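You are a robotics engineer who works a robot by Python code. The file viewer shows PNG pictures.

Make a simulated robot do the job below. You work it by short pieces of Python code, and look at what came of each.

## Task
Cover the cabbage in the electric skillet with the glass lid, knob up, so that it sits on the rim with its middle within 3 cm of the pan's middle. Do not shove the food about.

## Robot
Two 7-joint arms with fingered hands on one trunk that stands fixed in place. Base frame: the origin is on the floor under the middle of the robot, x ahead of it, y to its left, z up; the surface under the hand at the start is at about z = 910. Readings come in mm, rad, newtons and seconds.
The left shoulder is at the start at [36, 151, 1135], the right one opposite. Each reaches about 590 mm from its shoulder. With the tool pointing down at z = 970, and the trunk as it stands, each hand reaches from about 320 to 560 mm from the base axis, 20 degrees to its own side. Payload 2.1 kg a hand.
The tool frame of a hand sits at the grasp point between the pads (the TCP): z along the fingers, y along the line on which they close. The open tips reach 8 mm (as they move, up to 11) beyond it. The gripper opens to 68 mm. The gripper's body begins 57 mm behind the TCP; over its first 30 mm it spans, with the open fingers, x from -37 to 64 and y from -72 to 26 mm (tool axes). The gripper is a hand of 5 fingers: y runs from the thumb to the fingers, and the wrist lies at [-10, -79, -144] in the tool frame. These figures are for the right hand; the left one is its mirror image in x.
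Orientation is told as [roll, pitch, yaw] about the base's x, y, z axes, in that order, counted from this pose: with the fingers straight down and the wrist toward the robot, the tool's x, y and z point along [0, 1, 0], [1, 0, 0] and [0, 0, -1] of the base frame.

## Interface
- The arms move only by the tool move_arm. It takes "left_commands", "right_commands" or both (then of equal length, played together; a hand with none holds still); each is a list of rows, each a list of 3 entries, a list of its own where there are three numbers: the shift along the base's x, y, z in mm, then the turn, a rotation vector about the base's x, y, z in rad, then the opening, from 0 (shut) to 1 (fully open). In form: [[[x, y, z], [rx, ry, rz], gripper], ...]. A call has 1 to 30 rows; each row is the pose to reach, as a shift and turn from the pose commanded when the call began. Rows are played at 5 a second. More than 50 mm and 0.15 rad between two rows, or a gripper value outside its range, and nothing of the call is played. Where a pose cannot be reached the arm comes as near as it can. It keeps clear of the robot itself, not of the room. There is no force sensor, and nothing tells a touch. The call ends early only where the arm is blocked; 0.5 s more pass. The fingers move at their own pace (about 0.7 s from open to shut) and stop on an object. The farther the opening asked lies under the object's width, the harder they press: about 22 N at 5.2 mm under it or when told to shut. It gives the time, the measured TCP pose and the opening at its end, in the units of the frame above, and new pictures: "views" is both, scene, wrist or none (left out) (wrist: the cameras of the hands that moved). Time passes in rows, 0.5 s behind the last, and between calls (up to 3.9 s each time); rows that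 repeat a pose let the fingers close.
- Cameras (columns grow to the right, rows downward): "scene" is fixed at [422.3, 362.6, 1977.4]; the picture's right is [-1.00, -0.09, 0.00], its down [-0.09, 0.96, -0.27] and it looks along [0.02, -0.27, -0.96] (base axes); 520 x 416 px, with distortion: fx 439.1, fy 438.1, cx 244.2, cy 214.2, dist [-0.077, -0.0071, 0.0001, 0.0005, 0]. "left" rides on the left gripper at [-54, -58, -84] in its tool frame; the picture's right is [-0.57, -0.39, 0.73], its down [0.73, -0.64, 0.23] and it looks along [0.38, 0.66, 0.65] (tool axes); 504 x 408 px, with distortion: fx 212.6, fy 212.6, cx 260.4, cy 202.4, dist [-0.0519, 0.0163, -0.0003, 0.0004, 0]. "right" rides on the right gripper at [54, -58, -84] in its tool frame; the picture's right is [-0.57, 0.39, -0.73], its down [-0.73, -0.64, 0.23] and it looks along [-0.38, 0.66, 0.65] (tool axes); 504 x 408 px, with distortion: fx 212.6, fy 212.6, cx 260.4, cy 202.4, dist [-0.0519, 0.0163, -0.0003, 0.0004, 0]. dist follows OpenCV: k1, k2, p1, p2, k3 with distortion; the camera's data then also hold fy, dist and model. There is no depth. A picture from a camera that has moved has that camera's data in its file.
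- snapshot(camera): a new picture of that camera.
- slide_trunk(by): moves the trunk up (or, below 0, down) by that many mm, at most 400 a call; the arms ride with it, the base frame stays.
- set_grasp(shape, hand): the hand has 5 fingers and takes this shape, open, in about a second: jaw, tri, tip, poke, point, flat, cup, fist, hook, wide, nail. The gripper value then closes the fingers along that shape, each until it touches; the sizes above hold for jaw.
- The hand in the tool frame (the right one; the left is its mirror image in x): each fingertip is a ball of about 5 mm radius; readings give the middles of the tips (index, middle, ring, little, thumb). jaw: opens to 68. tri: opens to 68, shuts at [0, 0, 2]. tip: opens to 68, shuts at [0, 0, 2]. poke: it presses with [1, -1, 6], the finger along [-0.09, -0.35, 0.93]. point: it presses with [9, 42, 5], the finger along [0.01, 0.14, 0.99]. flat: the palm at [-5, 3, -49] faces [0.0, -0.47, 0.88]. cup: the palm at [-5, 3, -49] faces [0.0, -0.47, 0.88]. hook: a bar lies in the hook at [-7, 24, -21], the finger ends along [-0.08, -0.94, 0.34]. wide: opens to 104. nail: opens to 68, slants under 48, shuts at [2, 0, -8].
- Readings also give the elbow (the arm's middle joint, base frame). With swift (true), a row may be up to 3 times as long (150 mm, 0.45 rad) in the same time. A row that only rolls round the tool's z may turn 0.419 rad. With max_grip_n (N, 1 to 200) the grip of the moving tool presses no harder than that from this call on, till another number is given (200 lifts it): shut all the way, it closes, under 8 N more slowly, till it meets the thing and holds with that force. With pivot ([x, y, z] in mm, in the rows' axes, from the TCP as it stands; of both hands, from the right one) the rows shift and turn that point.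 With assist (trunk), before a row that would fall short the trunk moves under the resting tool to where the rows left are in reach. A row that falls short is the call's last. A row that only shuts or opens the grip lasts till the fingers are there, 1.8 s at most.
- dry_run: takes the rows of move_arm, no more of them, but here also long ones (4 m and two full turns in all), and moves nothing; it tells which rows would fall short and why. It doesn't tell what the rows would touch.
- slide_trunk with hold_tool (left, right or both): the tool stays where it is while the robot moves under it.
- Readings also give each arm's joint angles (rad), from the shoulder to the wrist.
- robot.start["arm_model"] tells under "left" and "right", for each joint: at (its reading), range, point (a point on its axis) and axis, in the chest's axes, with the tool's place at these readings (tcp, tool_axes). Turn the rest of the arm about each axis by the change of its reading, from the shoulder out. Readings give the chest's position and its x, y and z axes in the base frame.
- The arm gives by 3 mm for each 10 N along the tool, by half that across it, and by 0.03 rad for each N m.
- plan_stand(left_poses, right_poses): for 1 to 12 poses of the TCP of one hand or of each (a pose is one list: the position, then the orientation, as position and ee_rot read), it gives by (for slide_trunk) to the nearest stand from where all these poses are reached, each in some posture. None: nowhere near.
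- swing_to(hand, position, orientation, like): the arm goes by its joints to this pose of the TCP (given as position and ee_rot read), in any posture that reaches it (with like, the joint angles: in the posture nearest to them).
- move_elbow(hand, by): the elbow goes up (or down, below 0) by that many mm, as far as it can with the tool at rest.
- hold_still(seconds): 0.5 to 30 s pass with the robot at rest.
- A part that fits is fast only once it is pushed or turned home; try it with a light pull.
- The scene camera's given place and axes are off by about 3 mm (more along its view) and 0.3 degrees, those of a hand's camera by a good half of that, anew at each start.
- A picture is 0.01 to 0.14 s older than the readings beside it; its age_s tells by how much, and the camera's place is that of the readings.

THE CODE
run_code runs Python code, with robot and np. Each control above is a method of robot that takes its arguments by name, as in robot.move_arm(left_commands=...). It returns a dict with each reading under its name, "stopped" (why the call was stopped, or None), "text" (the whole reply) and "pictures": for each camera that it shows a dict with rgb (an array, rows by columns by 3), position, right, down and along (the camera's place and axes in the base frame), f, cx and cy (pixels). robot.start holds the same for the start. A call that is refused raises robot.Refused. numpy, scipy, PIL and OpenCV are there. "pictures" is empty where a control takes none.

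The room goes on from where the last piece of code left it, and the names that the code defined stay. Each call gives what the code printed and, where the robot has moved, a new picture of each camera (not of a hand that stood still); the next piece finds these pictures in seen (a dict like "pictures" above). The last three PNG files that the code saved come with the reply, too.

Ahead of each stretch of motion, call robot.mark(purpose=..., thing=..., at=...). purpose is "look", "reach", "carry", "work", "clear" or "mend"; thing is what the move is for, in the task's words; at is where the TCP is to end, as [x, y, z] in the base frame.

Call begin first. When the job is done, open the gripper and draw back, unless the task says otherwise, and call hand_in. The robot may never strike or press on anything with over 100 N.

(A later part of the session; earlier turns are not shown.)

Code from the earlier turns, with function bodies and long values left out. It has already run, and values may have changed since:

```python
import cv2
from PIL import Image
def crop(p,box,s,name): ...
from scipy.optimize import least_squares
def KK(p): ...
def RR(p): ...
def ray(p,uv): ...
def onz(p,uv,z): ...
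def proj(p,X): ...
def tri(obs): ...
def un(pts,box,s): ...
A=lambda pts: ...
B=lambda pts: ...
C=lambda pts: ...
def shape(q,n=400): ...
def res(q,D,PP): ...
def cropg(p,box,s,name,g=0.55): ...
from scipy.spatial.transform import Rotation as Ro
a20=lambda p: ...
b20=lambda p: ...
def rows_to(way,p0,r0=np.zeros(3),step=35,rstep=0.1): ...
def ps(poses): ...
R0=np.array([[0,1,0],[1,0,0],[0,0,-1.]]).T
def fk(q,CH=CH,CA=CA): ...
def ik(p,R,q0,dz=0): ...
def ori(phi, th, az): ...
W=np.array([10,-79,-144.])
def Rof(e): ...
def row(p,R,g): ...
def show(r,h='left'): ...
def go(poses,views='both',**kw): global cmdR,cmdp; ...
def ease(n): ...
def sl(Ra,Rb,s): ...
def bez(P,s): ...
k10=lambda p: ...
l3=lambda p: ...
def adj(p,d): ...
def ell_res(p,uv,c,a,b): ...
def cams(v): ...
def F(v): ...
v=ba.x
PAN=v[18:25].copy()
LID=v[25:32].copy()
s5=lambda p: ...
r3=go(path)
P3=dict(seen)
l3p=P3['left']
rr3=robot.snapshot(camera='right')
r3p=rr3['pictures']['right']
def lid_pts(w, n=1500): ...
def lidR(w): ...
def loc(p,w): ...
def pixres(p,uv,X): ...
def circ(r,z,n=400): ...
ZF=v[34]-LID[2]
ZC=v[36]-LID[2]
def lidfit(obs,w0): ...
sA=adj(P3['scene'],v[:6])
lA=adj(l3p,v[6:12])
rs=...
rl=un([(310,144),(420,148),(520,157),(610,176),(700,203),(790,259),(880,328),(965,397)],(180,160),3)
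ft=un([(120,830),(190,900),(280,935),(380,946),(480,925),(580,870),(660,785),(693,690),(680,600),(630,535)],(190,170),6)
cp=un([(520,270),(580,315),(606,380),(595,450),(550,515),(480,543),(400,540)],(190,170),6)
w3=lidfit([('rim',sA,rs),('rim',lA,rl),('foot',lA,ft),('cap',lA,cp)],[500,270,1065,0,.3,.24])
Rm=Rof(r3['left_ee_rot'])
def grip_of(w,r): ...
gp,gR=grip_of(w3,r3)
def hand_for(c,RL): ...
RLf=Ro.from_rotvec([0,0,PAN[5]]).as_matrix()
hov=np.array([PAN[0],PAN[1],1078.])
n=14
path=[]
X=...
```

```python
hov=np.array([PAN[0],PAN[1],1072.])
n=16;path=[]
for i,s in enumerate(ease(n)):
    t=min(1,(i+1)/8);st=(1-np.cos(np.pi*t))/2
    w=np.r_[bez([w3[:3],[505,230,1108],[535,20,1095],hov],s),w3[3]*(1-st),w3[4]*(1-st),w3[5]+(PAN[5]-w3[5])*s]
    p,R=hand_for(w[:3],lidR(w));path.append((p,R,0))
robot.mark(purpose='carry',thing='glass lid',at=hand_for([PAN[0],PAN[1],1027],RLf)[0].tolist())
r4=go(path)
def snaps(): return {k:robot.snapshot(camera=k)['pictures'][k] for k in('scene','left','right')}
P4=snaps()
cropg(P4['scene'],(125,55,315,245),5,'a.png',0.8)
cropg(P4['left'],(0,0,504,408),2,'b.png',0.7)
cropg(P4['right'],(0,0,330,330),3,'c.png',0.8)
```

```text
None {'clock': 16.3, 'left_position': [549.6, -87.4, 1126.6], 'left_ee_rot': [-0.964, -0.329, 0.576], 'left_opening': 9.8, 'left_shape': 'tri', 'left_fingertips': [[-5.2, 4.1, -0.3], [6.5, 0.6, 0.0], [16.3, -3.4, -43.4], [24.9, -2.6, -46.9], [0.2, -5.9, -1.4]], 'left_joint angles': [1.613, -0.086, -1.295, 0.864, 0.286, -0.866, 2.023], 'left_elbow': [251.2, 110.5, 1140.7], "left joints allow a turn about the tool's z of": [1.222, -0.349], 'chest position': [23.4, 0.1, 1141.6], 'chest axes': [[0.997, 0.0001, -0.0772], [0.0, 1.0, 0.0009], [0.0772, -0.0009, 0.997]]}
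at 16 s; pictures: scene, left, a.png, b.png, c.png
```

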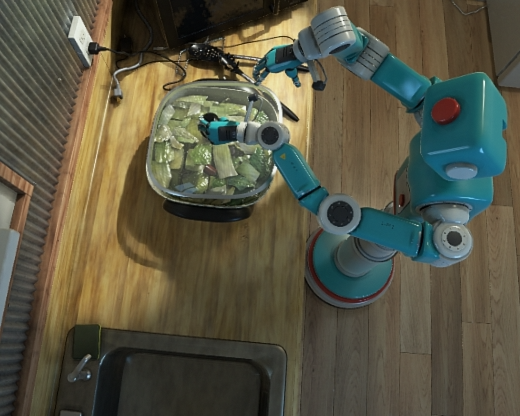

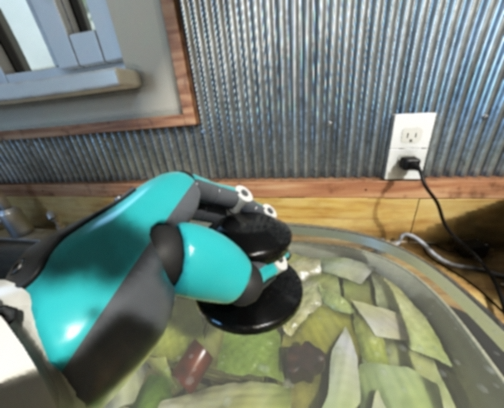

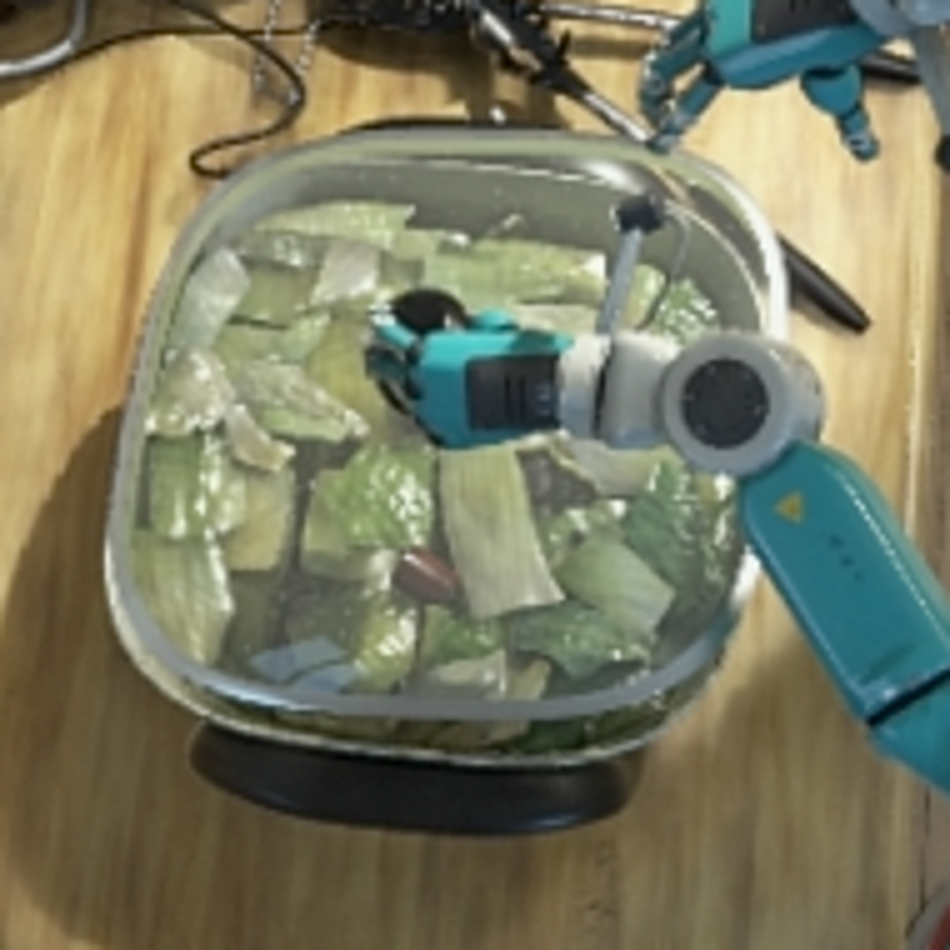

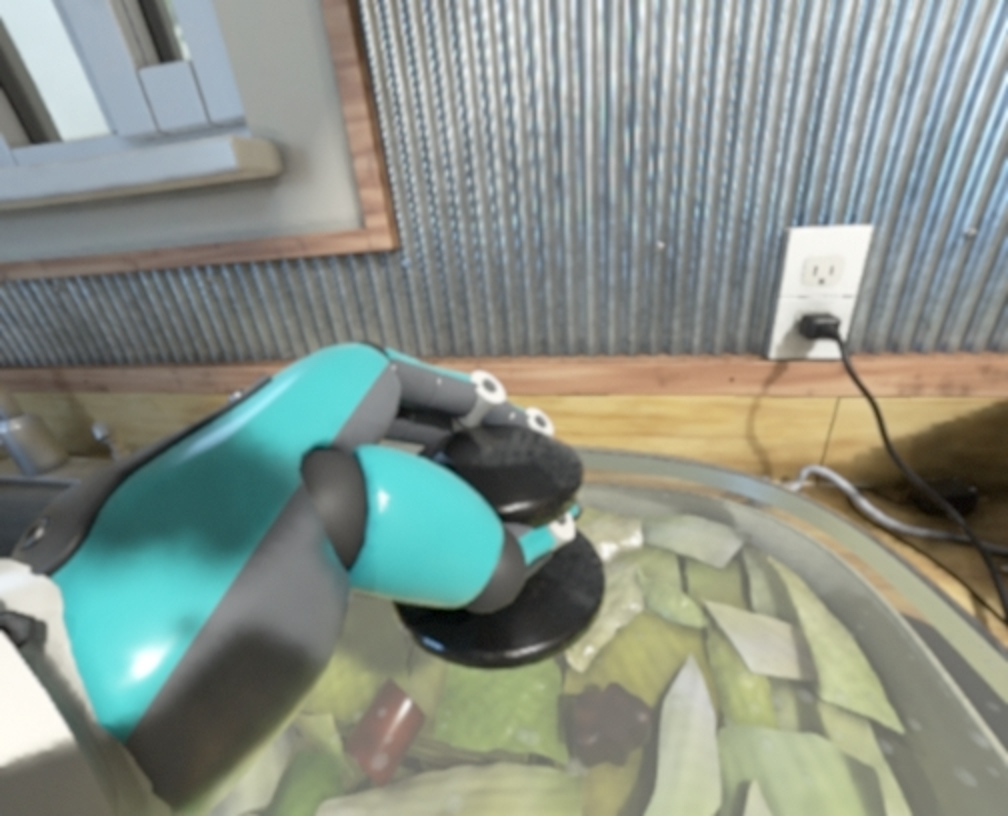

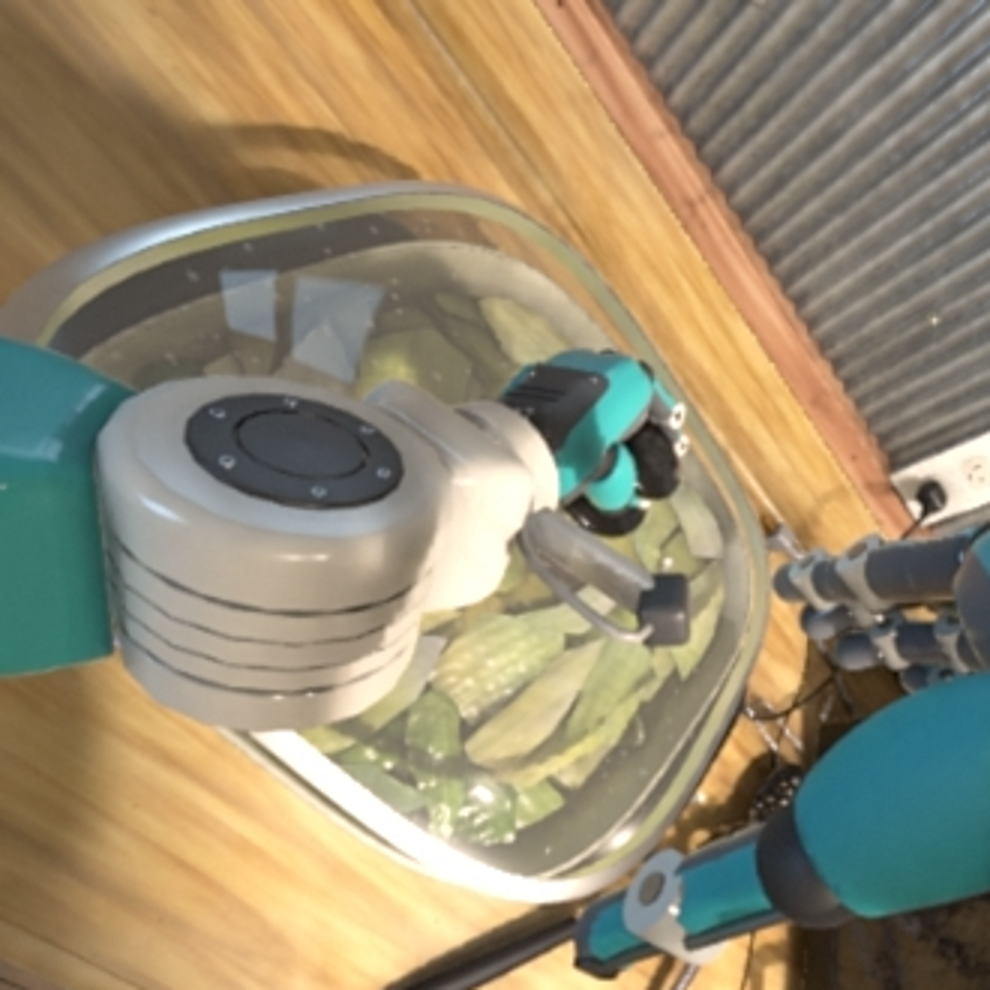

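```python
sB=adj(P4['scene'],v[:6]);lB=adj(P4['left'],v[6:12]);rB=adj(P4['right'],v[12:18])
rs=un([(430,126),(350,130),(280,148),(220,185),(175,245),(140,330),(120,420),(108,520),(118,590),(160,655),(230,697),(320,716),(420,722),(520,720),(610,712),(680,675),(730,615),(790,300),(783,245),(750,190),(700,155),(600,134),(520,128)],(125,55),5)
rl=un([(600,450),(680,459),(760,476),(840,503),(910,545),(980,610)],(0,0),2)
rr_=un([(20,288),(70,250),(140,224),(230,204),(320,189),(400,180),(460,186),(520,213),(580,262),(630,330),(720,445),(755,510),(770,580),(760,670),(725,745),(680,815),(600,890),(540,903),(480,893),(420,865),(340,805)],(0,0),3)
ft=un([(396,605),(415,637),(455,660),(500,668),(550,657),(590,625),(605,585),(597,550)],(0,0),2)
cp=un([(555,438),(578,455),(583,478),(570,505),(545,523),(520,524)],(0,0),2)
w4=lidfit([('rim',sB,rs),('rim',lB,rl),('rim',rB,rr_),('foot',lB,ft),('cap',lB,cp)],[530,-70,1072,0,.1,-.02])
X=lid_pts(w4);print(X[:,2].min(),X[:,2].max())
def overlay(p,box,s,name,curves,g=.8):
    a=(255*(p['rgb']/255.)**g).astype(np.uint8)
    im=np.array(Image.fromarray(a).crop(box).resize(((box[2]-box[0])*s,(box[3]-box[1])*s),Image.BICUBIC))
    for X,c in curves:
        X=X[((X-p['position'])@p['along'])>.45*np.linalg.norm(X-p['position'],axis=1)]
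        for u in (proj(p,X)-box[:2]+.5)*s-.5: cv2.circle(im,(int(round(u[0])),int(round(u[1]))),1,c,-1)
    Image.fromarray(im).save(name)
cur=[(lid_pts(w4,150),(255,0,0)),(shape(PAN,150),(0,0,255))]
overlay(sB,(125,55,315,245),5,'a.png',cur);overlay(lB,(180,180,504,408),3,'b.png',cur);overlay(rB,(0,0,330,330),3,'c.png',cur)
gp4,gR4=grip_of(w4,r4);print(gp,gp4,gR[:,2],gR4[:,2])
```

```text
[ 529.96   -72.911 1070.742    0.052    0.106   -0.022] sd [0.211 0.191 0.005 0.003 0.003 0.006] 1.6670700970337868
[-1.2 -1.5 -2.3 -2.4 -1.8  1.1  1.2 -0.2 -1.8 -1.8  1.5  3.   2.  -1.2 -0.6 -4.  -5.6 -0.9  0.  -0.7 -0.5 -1.6 -1.   0.8  0.7  0.8  2.6  3.3  1.9
 -0.1  0.3  0.4  0.6  0.9  1.1  0.7 -0.4 -0.8 -2.   1.   0.8 -0.3  1.9  2.5  1.3  0.9  0.4  0.3  0.4 -0.3  0.1  0.9  1.5  2.4  2.3  1.1  0.1  0.6
 -1.2  0.5  0.2 -0.7 -1.5 -3.8]
1050.777625639716 1090.706652478399
[ 51.204 -20.584  17.001] [ 54.177 -26.167   9.793] [-0.778  0.319 -0.542] [-0.814  0.378 -0.441]
at 16 s; pictures: a.png, b.png, c.png
```

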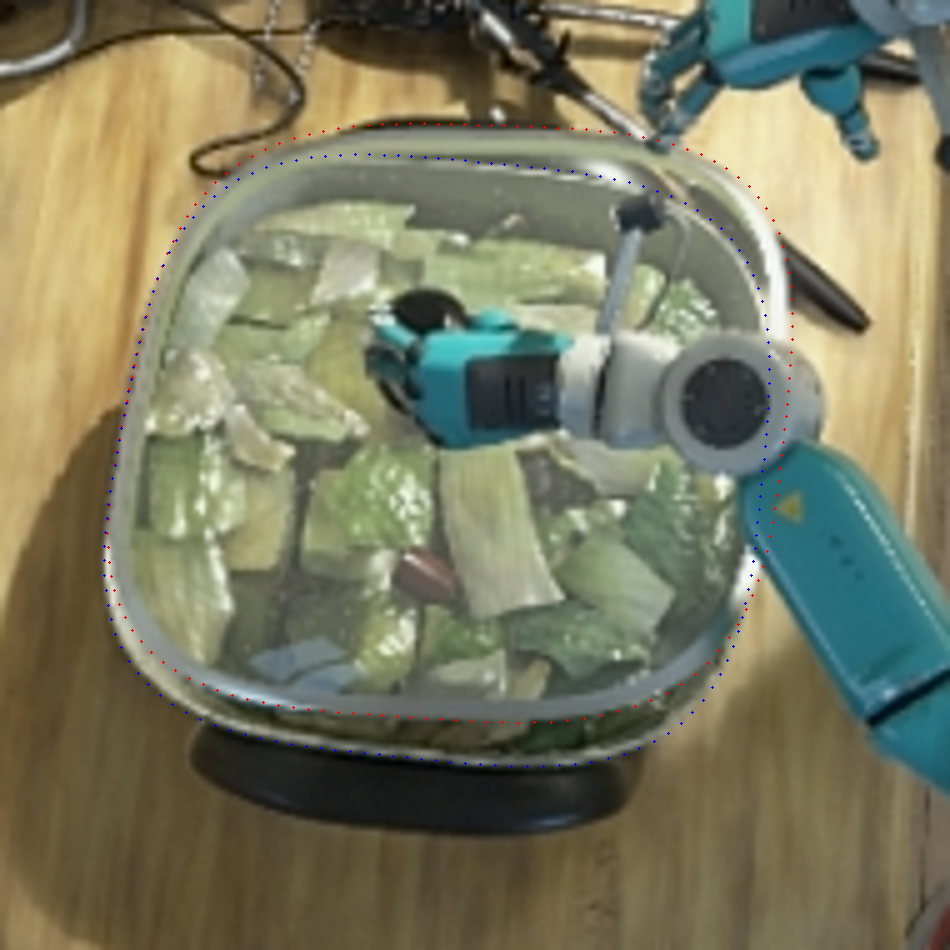

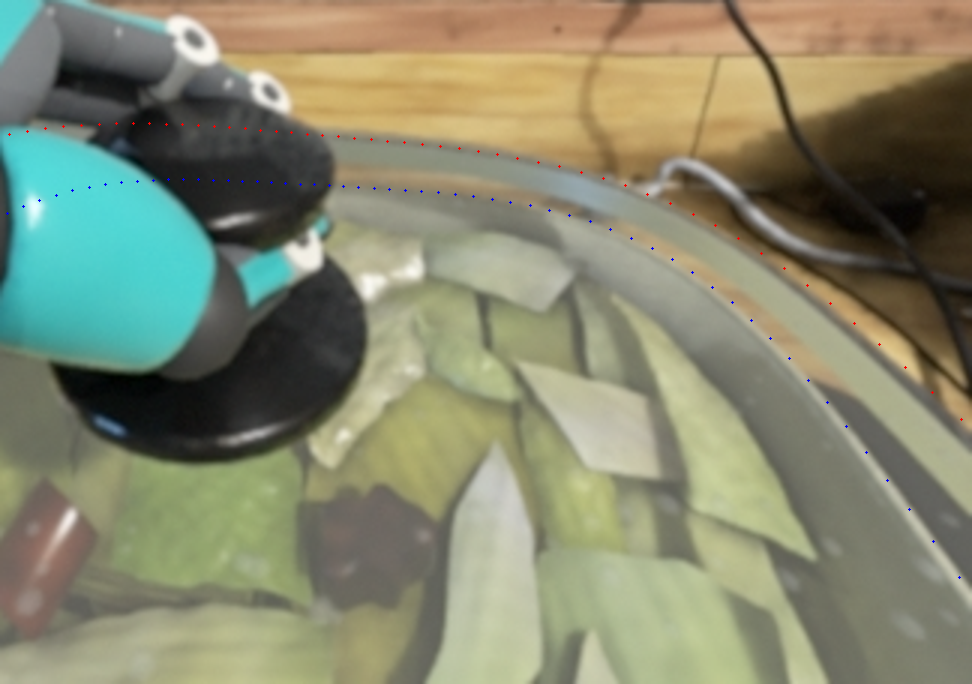

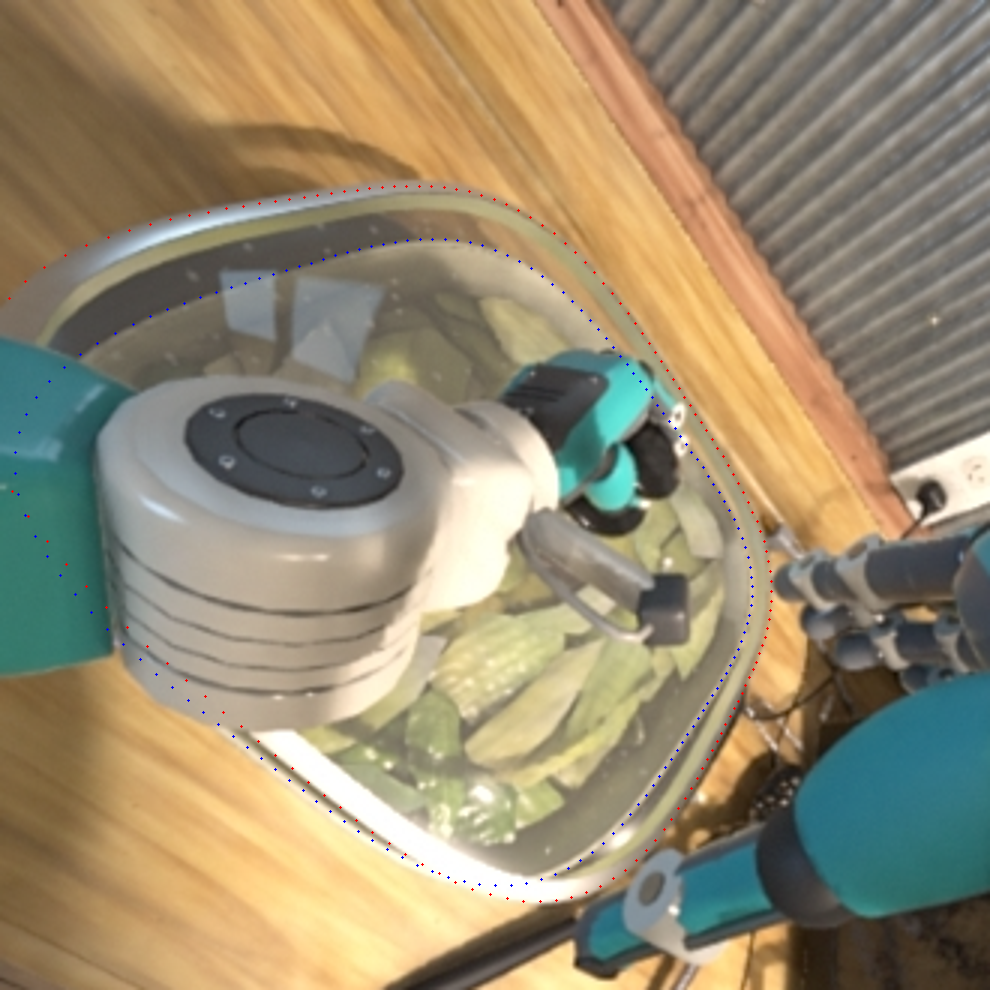

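```python
def pixres(p,uv,X):
    d=ray(p,uv);D=X-p['position'];D/=np.linalg.norm(D,axis=1)[:,None]
    M=(D[1:]+D[:-1]);M/=np.linalg.norm(M,axis=1)[:,None]
    i=np.argmax(d@M.T,axis=1);n=np.cross(D[i],D[i+1]);n/=np.linalg.norm(n,axis=1)[:,None]
    return np.sum(n*d,axis=1)*p['f']
obs4=[('rim',sB,rs),('rim',lB,rl),('rim',rB,rr_),('foot',lB,ft),('cap',lB,cp)]
w4=lidfit(obs4,[531,-74,1074,0.04,.1,-.02])
print('rim only');wr=lidfit(obs4[:3],w4)
gp,gR=grip_of(w4,r4)
cmdp=np.array(r4['left_position']);cmdR=Rof(r4['left_ee_rot'])
for z in(1040,1024):
    p,R=hand_for([PAN[0],PAN[1],z],RLf);print(p,Ro.from_matrix(R@R0.T).as_euler('xyz'),p+R@W)
    print(robot.dry_run(left_commands=[row(p,R,0)])['text'])
```

```text
[ 529.945  -72.903 1070.764    0.052    0.106   -0.022] sd [0.271 0.208 0.429 0.003 0.003 0.006] 1.6669360754050737
[-1.2 -1.5 -2.3 -2.4 -1.8  1.1  1.2 -0.2 -1.8 -1.8  1.5  3.   2.  -1.2 -0.6 -4.  -5.7 -0.8  0.1 -0.8 -0.5 -1.6 -1.   0.8  0.7  0.7  2.6  3.4  1.9
 -0.1  0.3  0.4  0.6  0.9  1.   0.7 -0.4 -0.8 -2.   1.   0.8 -0.3  1.9  2.5  1.3  0.9  0.4  0.4  0.4 -0.3  0.1  0.8  1.5  2.4  2.3  1.1  0.1  0.6
 -1.2  0.5  0.2 -0.7 -1.5 -3.8]
rim only
[ 530.816  -72.405 1071.974    0.051    0.121   -0.028] sd [0.331 0.351 0.658 0.003 0.005 0.006] 1.6083395603674489
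[-1.5 -1.6 -2.3 -2.2 -1.7  1.   0.8 -0.9 -2.8 -2.7  1.   2.8  1.9 -1.2 -0.1 -2.7 -4.  -0.3  0.2 -1.1 -1.1 -2.1 -1.4  1.2  1.1  1.1  2.7  3.2  1.6
 -0.7 -0.5 -0.5 -0.2  0.4  0.8  0.5 -0.4 -0.8 -1.9  1.2  1.  -0.2  1.8  2.3  1.1  1.   0.8  1.1  1.2  0.7]
[ 551.332  -86.087 1098.284] [-1.074 -0.388  0.619] [ 397.114  -34.69  1123.823]
every row is in reach
left fingertips at the last pose, as now bent (base frame): [[554.0, -86.0, 1105.0], [551.0, -82.0, 1094.0], [520.0, -52.0, 1104.0], [518.0, -44.0, 1098.0], [545.0, -88.0, 1097.0]]
[ 551.332  -86.087 1082.284] [-1.074 -0.388  0.619] [ 397.114  -34.69  1107.823]
every row is in reach
left fingertips at the last pose, as now bent (base frame): [[554.0, -86.0, 1089.0], [551.0, -82.0, 1078.0], [520.0, -52.0, 1088.0], [518.0, -44.0, 1082.0], [545.0, -88.0, 1081.0]]
at 16 s; pictures: scene
```

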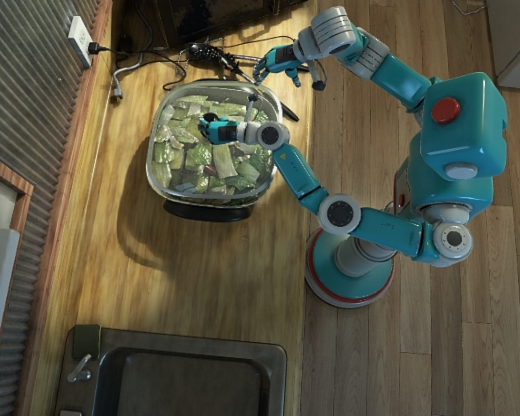

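```python
wt=np.array([PAN[0],PAN[1],1041,0,0,PAN[5]])
path=[]
for s in ease(5):
    w=w4+(wt-w4)*s;path.append((*hand_for(w[:3],lidR(w)),0))
r5=go(path,views='none')
P5=snaps()
sC=adj(P5['scene'],v[:6]);lC=adj(P5['left'],v[6:12]);rC=adj(P5['right'],v[12:18])
cur=[(lid_pts(wt,150),(255,0,0)),(shape(PAN,150),(0,0,255))]
overlay(sC,(125,55,315,245),5,'a.png',cur);overlay(lC,(180,180,504,408),3,'b.png',cur);overlay(rC,(0,30,290,320),4,'c.png',cur)
```

```text
None {'clock': 18.1, 'left_position': [550.2, -86.6, 1098.6], 'left_ee_rot': [-1.071, -0.385, 0.614], 'left_opening': 9.1, 'left_shape': 'tri', 'left_fingertips': [[-5.1, 2.1, -0.3], [5.9, 0.3, 0.0], [16.3, -3.4, -43.4], [24.9, -2.6, -46.9], [0.4, -4.8, -1.5]], 'left_joint angles': [1.532, -0.038, -1.428, 0.929, 0.049, -0.801, 2.339], 'left_elbow': [251.8, 114.3, 1125.3], "left joints allow a turn about the tool's z of": [0.698, -0.698], 'chest position': [23.1, -1.1, 1144.4], 'chest axes': [[0.9971, 0.0001, -0.0765], [0.0, 1.0, 0.0011], [0.0765, -0.0011, 0.9971]]}
at 18 s; pictures: scene, left, a.png, b.png, c.png
```

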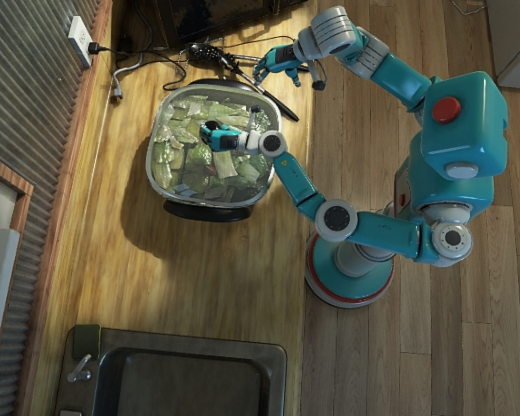

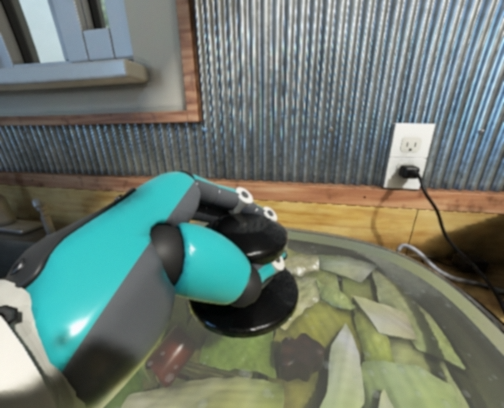

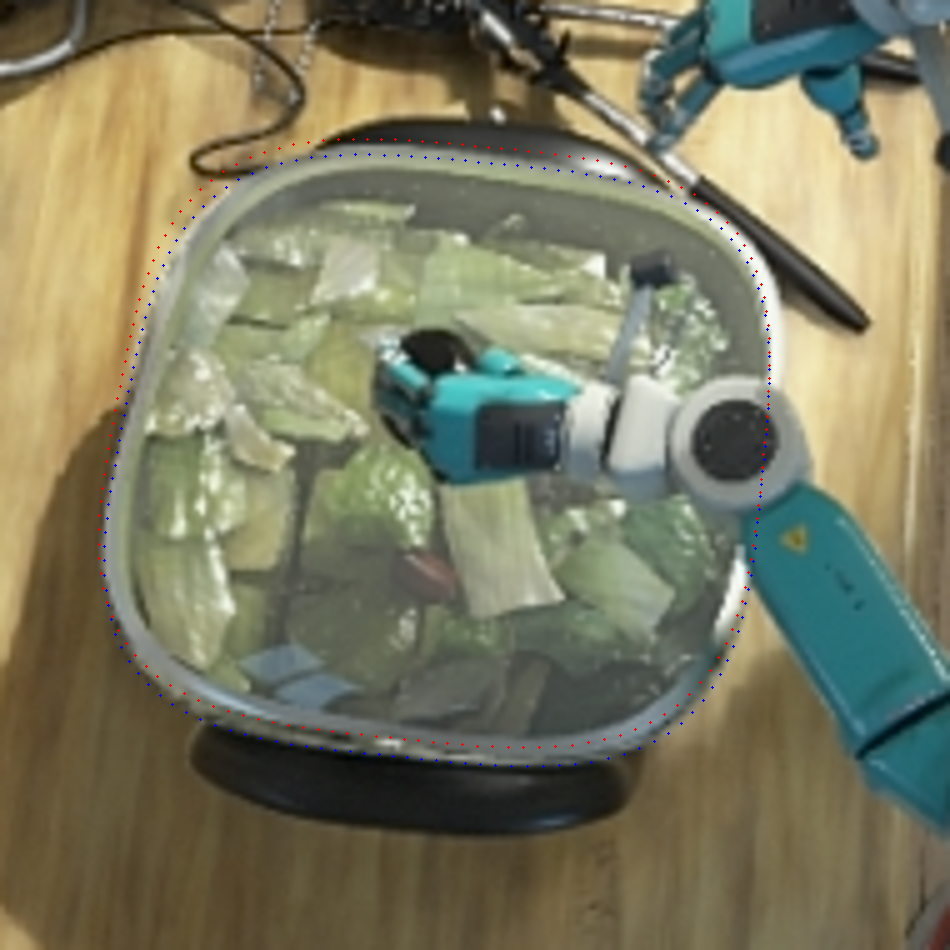

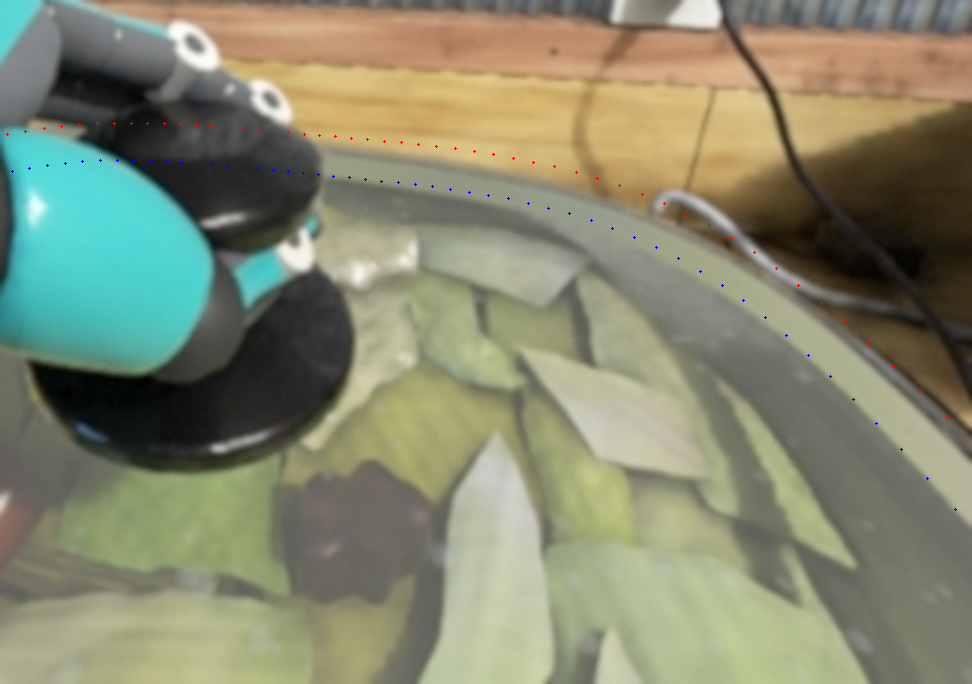

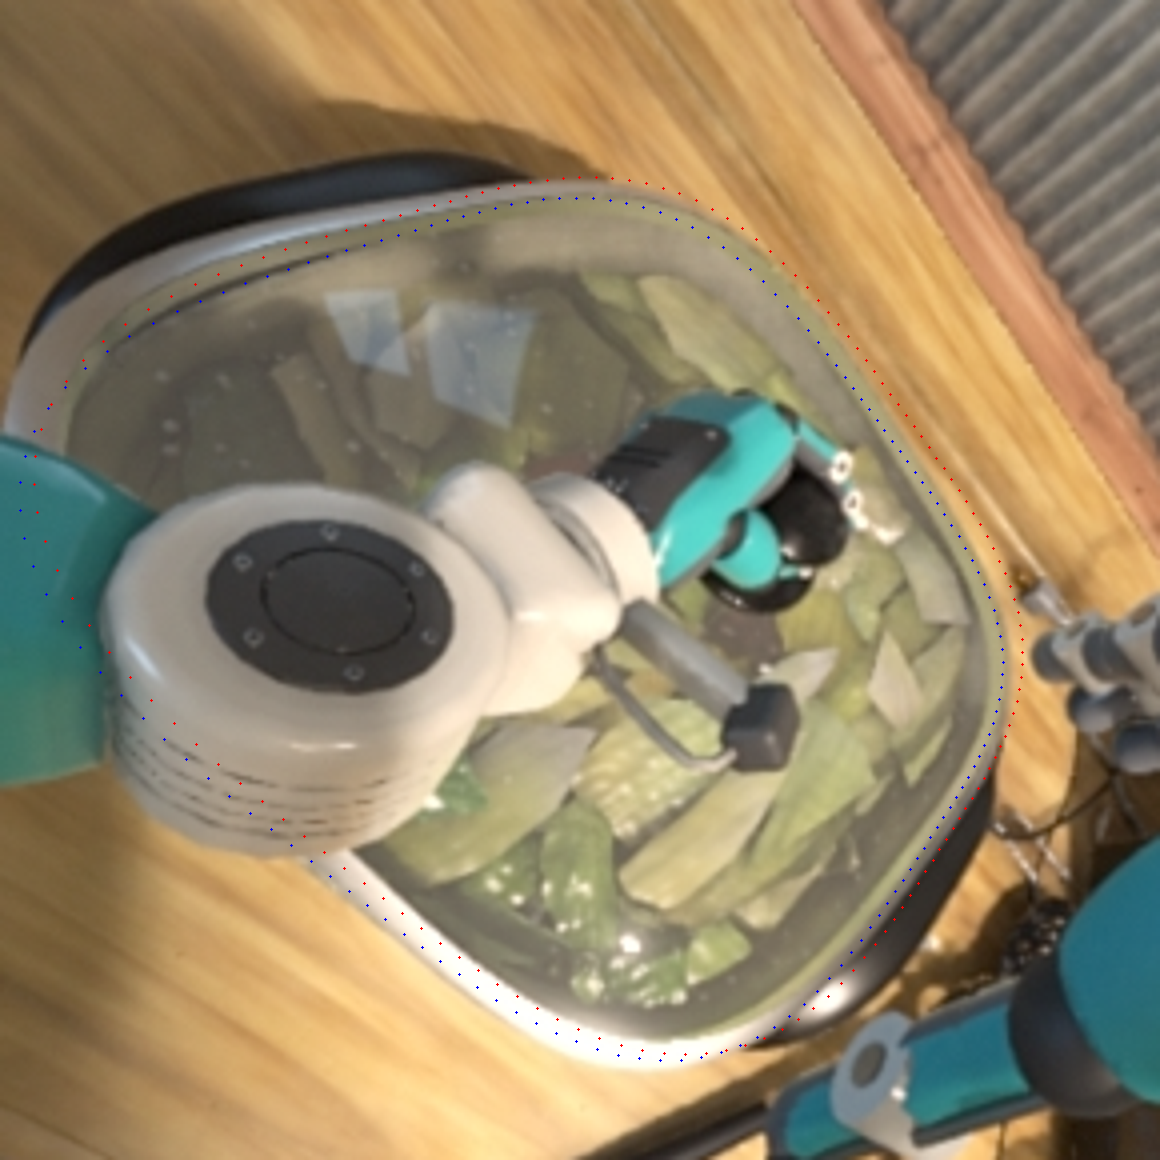

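```python
rs=un([(420,144),(340,143),(275,163),(215,205),(175,260),(148,330),(124,420),(108,520),(113,590),(150,660),(220,705),(320,730),(420,745),(520,753),(610,747),(680,708),(728,640),(749,570),(783,360),(781,295),(755,235),(700,194),(600,166),(520,152)],(125,55),5)
rl=un([(340,150),(420,158),(500,170),(580,190),(660,214),(740,250),(830,310),(900,366),(960,420)],(180,180),3)
rr_=un([(5,410),(30,345),(85,295),(170,255),(280,222),(400,198),(520,180),(600,179),(670,200),(740,245),(820,335),(900,440),(975,555),(1010,640),(1008,720),(975,800),(915,890),(830,998),(750,1048),(660,1072),(570,1060),(480,1015),(390,945),(330,888)],(0,30),4)
ft=un([(32,370),(55,420),(110,456),(190,472),(270,455),(330,410),(356,345),(340,290)],(180,180),3)
cp=un([(300,137),(320,160),(321,190),(300,225),(260,246),(225,250)],(180,180),3)
obs5=[('rim',sC,rs),('rim',lC,rl),('rim',rC,rr_),('foot',lC,ft),('cap',lC,cp)]
w5=lidfit(obs5,[533,-74,1040,0.02,.05,-.02]);wr=lidfit(obs5[:3],w5)
X=lid_pts(w5);print(X[:,2].min(),X[:,2].max(),X[np.argmin(X[:,2])],PAN)
print(grip_of(w5,r5))
```

```text
[ 532.093  -72.801 1042.918    0.006    0.035   -0.081] sd [0.26  0.204 0.402 0.003 0.003 0.006] 1.2378913563151794
[-1.6 -1.2 -2.9 -2.3 -0.1  0.8  0.8 -0.7 -1.3 -0.3  1.1  1.   0.6 -0.8  0.3 -1.4 -2.2 -3.3 -2.3 -0.5  0.9  0.2 -1.   0.   0.4  1.   1.1  0.6  1.
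  1.3  1.1  1.1  1.1  0.   0.5  0.6  0.5  0.8  1.   0.9  0.7 -0.2 -1.2 -2.3 -1.3 -0.8 -0.1  0.   0.7  1.   1.2 -0.2  0.1  0.8  1.   0.9  0.5 -0.8
  0.4  1.   2.   2.1  1.3  0.5  0.7 -0.8  0.5  0.3 -0.4 -2.  -3.7]
[ 532.519  -72.104 1044.152    0.005    0.046   -0.083] sd [0.296 0.362 0.705 0.004 0.005 0.006] 1.1071057172469392
[-1.6 -1.1 -2.7 -2.1 -0.1  0.7  0.7 -1.  -1.9 -1.1  0.3  0.5  0.1 -1.1  0.4 -0.9 -1.6 -2.7 -2.  -0.5  0.6 -0.3 -1.4 -0.2  0.7  1.2  1.3  0.7  1.1
  1.3  1.   1.   0.8 -0.2  0.  -0.  -0.1  0.2  0.5  0.5  0.5 -0.3 -1.2 -2.2 -1.2 -0.7 -0.   0.1  0.8  0.9  1.2 -0.1  0.4  1.2  1.5  1.4  1. ]
1037.4561080077433 1048.3793779981597 [ 677.404 -140.833 1037.456] [ 537.705  -74.62  1022.042  153.012  155.292   -0.017    3.47 ]
(array([ 53.441, -27.26 ,   4.445]), array([[-0.025,  0.576, -0.817],
       [ 0.698,  0.595,  0.398],
       [ 0.716, -0.56 , -0.417]]))
at 18 s; pictures: none, as the robot has not moved
```

```python
w5=(w5+wr)/2
gp,gR=grip_of(w5,r5)
cmdp=np.array(r5['left_position']);cmdR=Rof(r5['left_ee_rot'])
wt=np.array([PAN[0]+.5,PAN[1],1024.5,0,0,PAN[5]])
path=[]
for s,z in((.35,1042),(.8,1039),(1,1034.5),(1,1030),(1,1026.5),(1,1024.5)):
    w=w5+(wt-w5)*s;w[2]=z;path.append((*hand_for(w[:3],lidR(w)),0))
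print(path[-1][0])
r6=go(path,views='none')
P6=snaps()
sD=adj(P6['scene'],v[:6]);lD=adj(P6['left'],v[6:12]);rD=adj(P6['right'],v[12:18])
cur=[(shape(PAN,150),(0,0,255))]
overlay(sD,(125,55,315,245),5,'a.png',cur);overlay(lD,(180,180,504,408),3,'b.png',cur);overlay(rD,(0,30,290,320),4,'c.png',cur)
```

```text
[ 554.713  -87.417 1080.323]
None {'clock': 19.6, 'left_position': [555.4, -85.8, 1082.1], 'left_ee_rot': [-1.102, -0.421, 0.692], 'left_opening': 8.8, 'left_shape': 'tri', 'left_fingertips': [[-5.1, 2.3, -0.5], [5.9, 0.3, 0.0], [16.3, -3.4, -43.4], [24.9, -2.6, -46.9], [0.4, -4.3, -2.1]], 'left_joint angles': [1.475, -0.113, -1.442, 0.81, -0.12, -0.81, 2.466], 'left_elbow': [246.3, 102.3, 1109.5], "left joints allow a turn about the tool's z of": [0.873, -0.524], 'chest position': [23.3, -0.2, 1143.5], 'chest axes': [[0.9971, 0.0001, -0.076], [0.0, 1.0, 0.0014], [0.076, -0.0014, 0.9971]]}
at 20 s; pictures: scene, left, a.png, b.png, c.png
```

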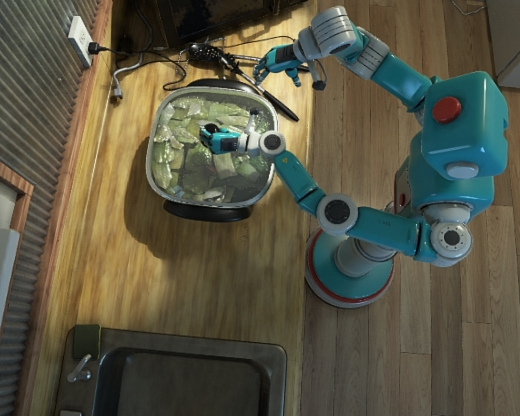

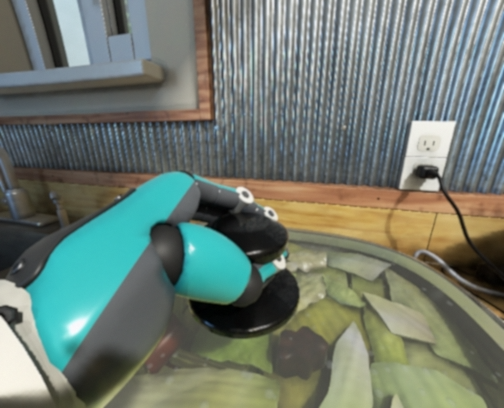

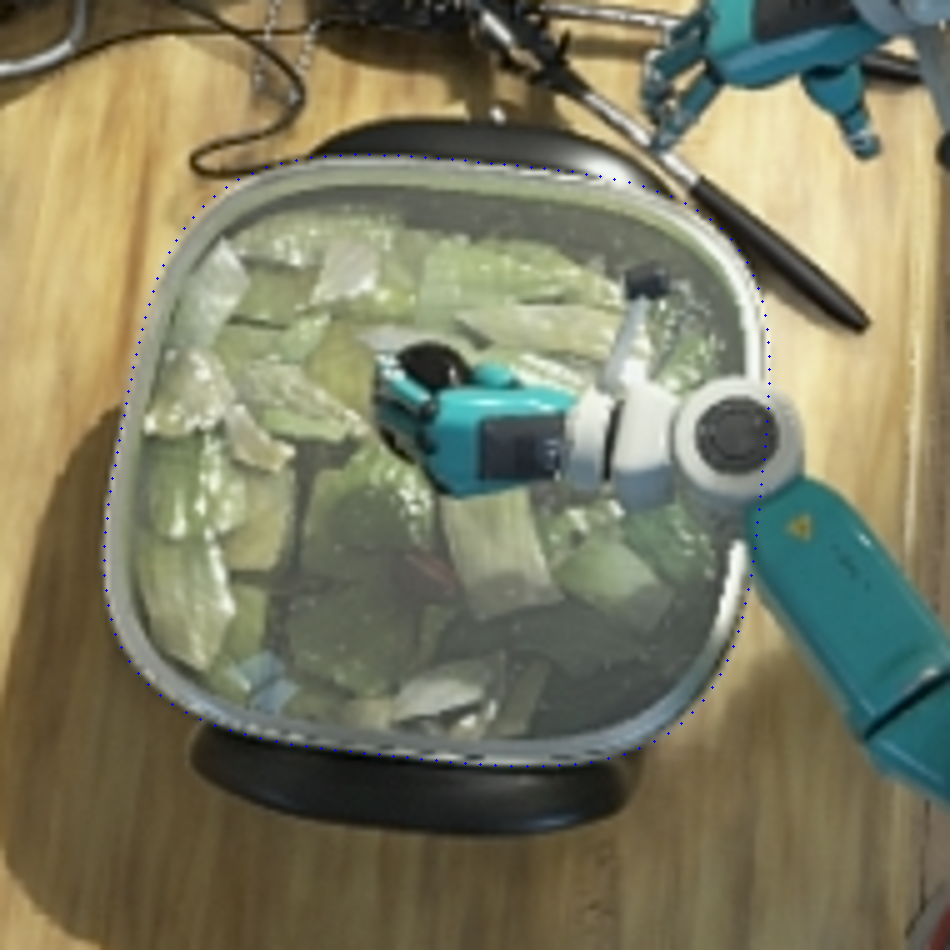

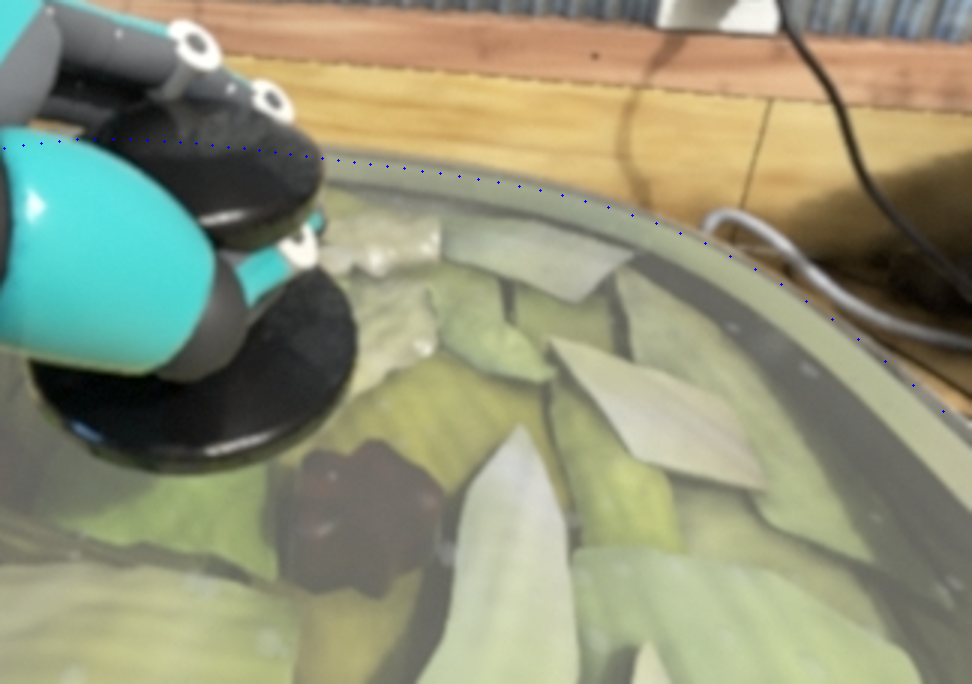

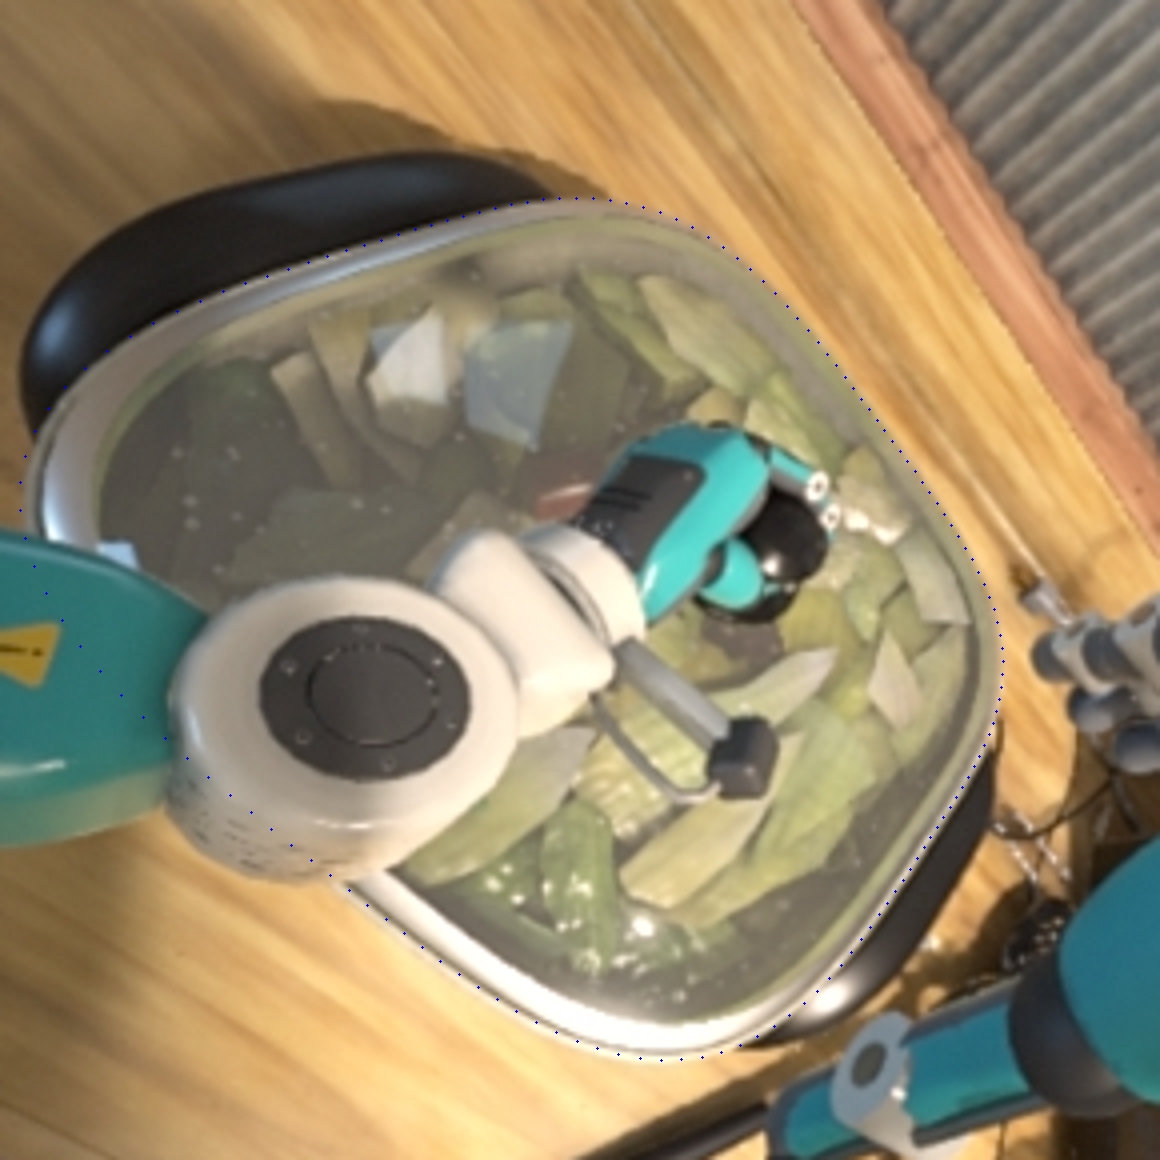

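```python
p6=cmdp.copy();R6=cmdR.copy()
d=-R6[:,2]-0.35*R6[:,0];d/=np.linalg.norm(d);print(d)
Rend=ori(np.radians(50),np.radians(10),0.65)
e0=p6+[0,0,4]+d*55;end=np.array([440,130,1190.])
path=[(p6,R6,.72),(p6+[0,0,2],R6,1),(p6+[0,0,4]+d*8,R6,1),(p6+[0,0,4]+d*28,R6,1),(e0,R6,1)]
for s in np.sin(np.arange(1,9)/8*np.pi/2):
    path.append((bez([e0,e0+d*50,end],s),sl(R6,Rend,s),1))
print(np.round([np.linalg.norm(a[0]-b[0]) for a,b in zip(path,path[1:])]))
t=robot.dry_run(left_commands=[row(*x) for x in path])['text'];print(t)
if 'every row is in reach' in t:
    robot.mark(purpose='clear',thing='glass lid',at=end.tolist())
    r7=go(path,views='none')
    P7=snaps()
    sE=adj(P7['scene'],v[:6]);lE=adj(P7['left'],v[6:12]);rE=adj(P7['right'],v[12:18])
    overlay(sE,(125,55,315,245),5,'a.png',cur);cropg(lE,(0,0,504,408),2,'b.png',.8);cropg(rE,(0,30,290,320),4,'c.png',.9)
```

```text
[-0.665  0.348  0.66 ]
[ 2.  9. 20. 27. 23. 31. 37. 40. 38. 31. 21.  7.]
every row is in reach
left fingertips at the last pose, as now bent (base frame): [[443.0, 130.0, 1196.0], [439.0, 134.0, 1187.0], [410.0, 162.0, 1206.0], [405.0, 169.0, 1202.0], [435.0, 129.0, 1192.0]]
None {'clock': 24.4, 'left_position': [439.8, 129.8, 1190.4], 'left_ee_rot': [-0.875, -0.176, 0.648], 'left_opening': 63.0, 'left_shape': 'tri', 'left_fingertips': [[-5.3, 37.1, 2.1], [5.5, 38.0, 1.4], [16.1, -3.9, -35.9], [23.8, -5.3, -40.8], [0.0, -38.9, 1.1]], 'left_joint angles': [1.751, 0.923, -1.141, 1.925, 0.904, -1.292, 1.868], 'left_elbow': [182.8, 312.0, 1165.9], "left joints allow a turn about the tool's z of": [0.873, -2.094], 'chest position': [21.3, 0.8, 1143.1], 'chest axes': [[0.9972, 0.0, -0.0749], [0.0, 1.0, -0.0005], [0.0749, 0.0005, 0.9972]]}
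at 24 s; pictures: scene, left, a.png, b.png, c.png
```

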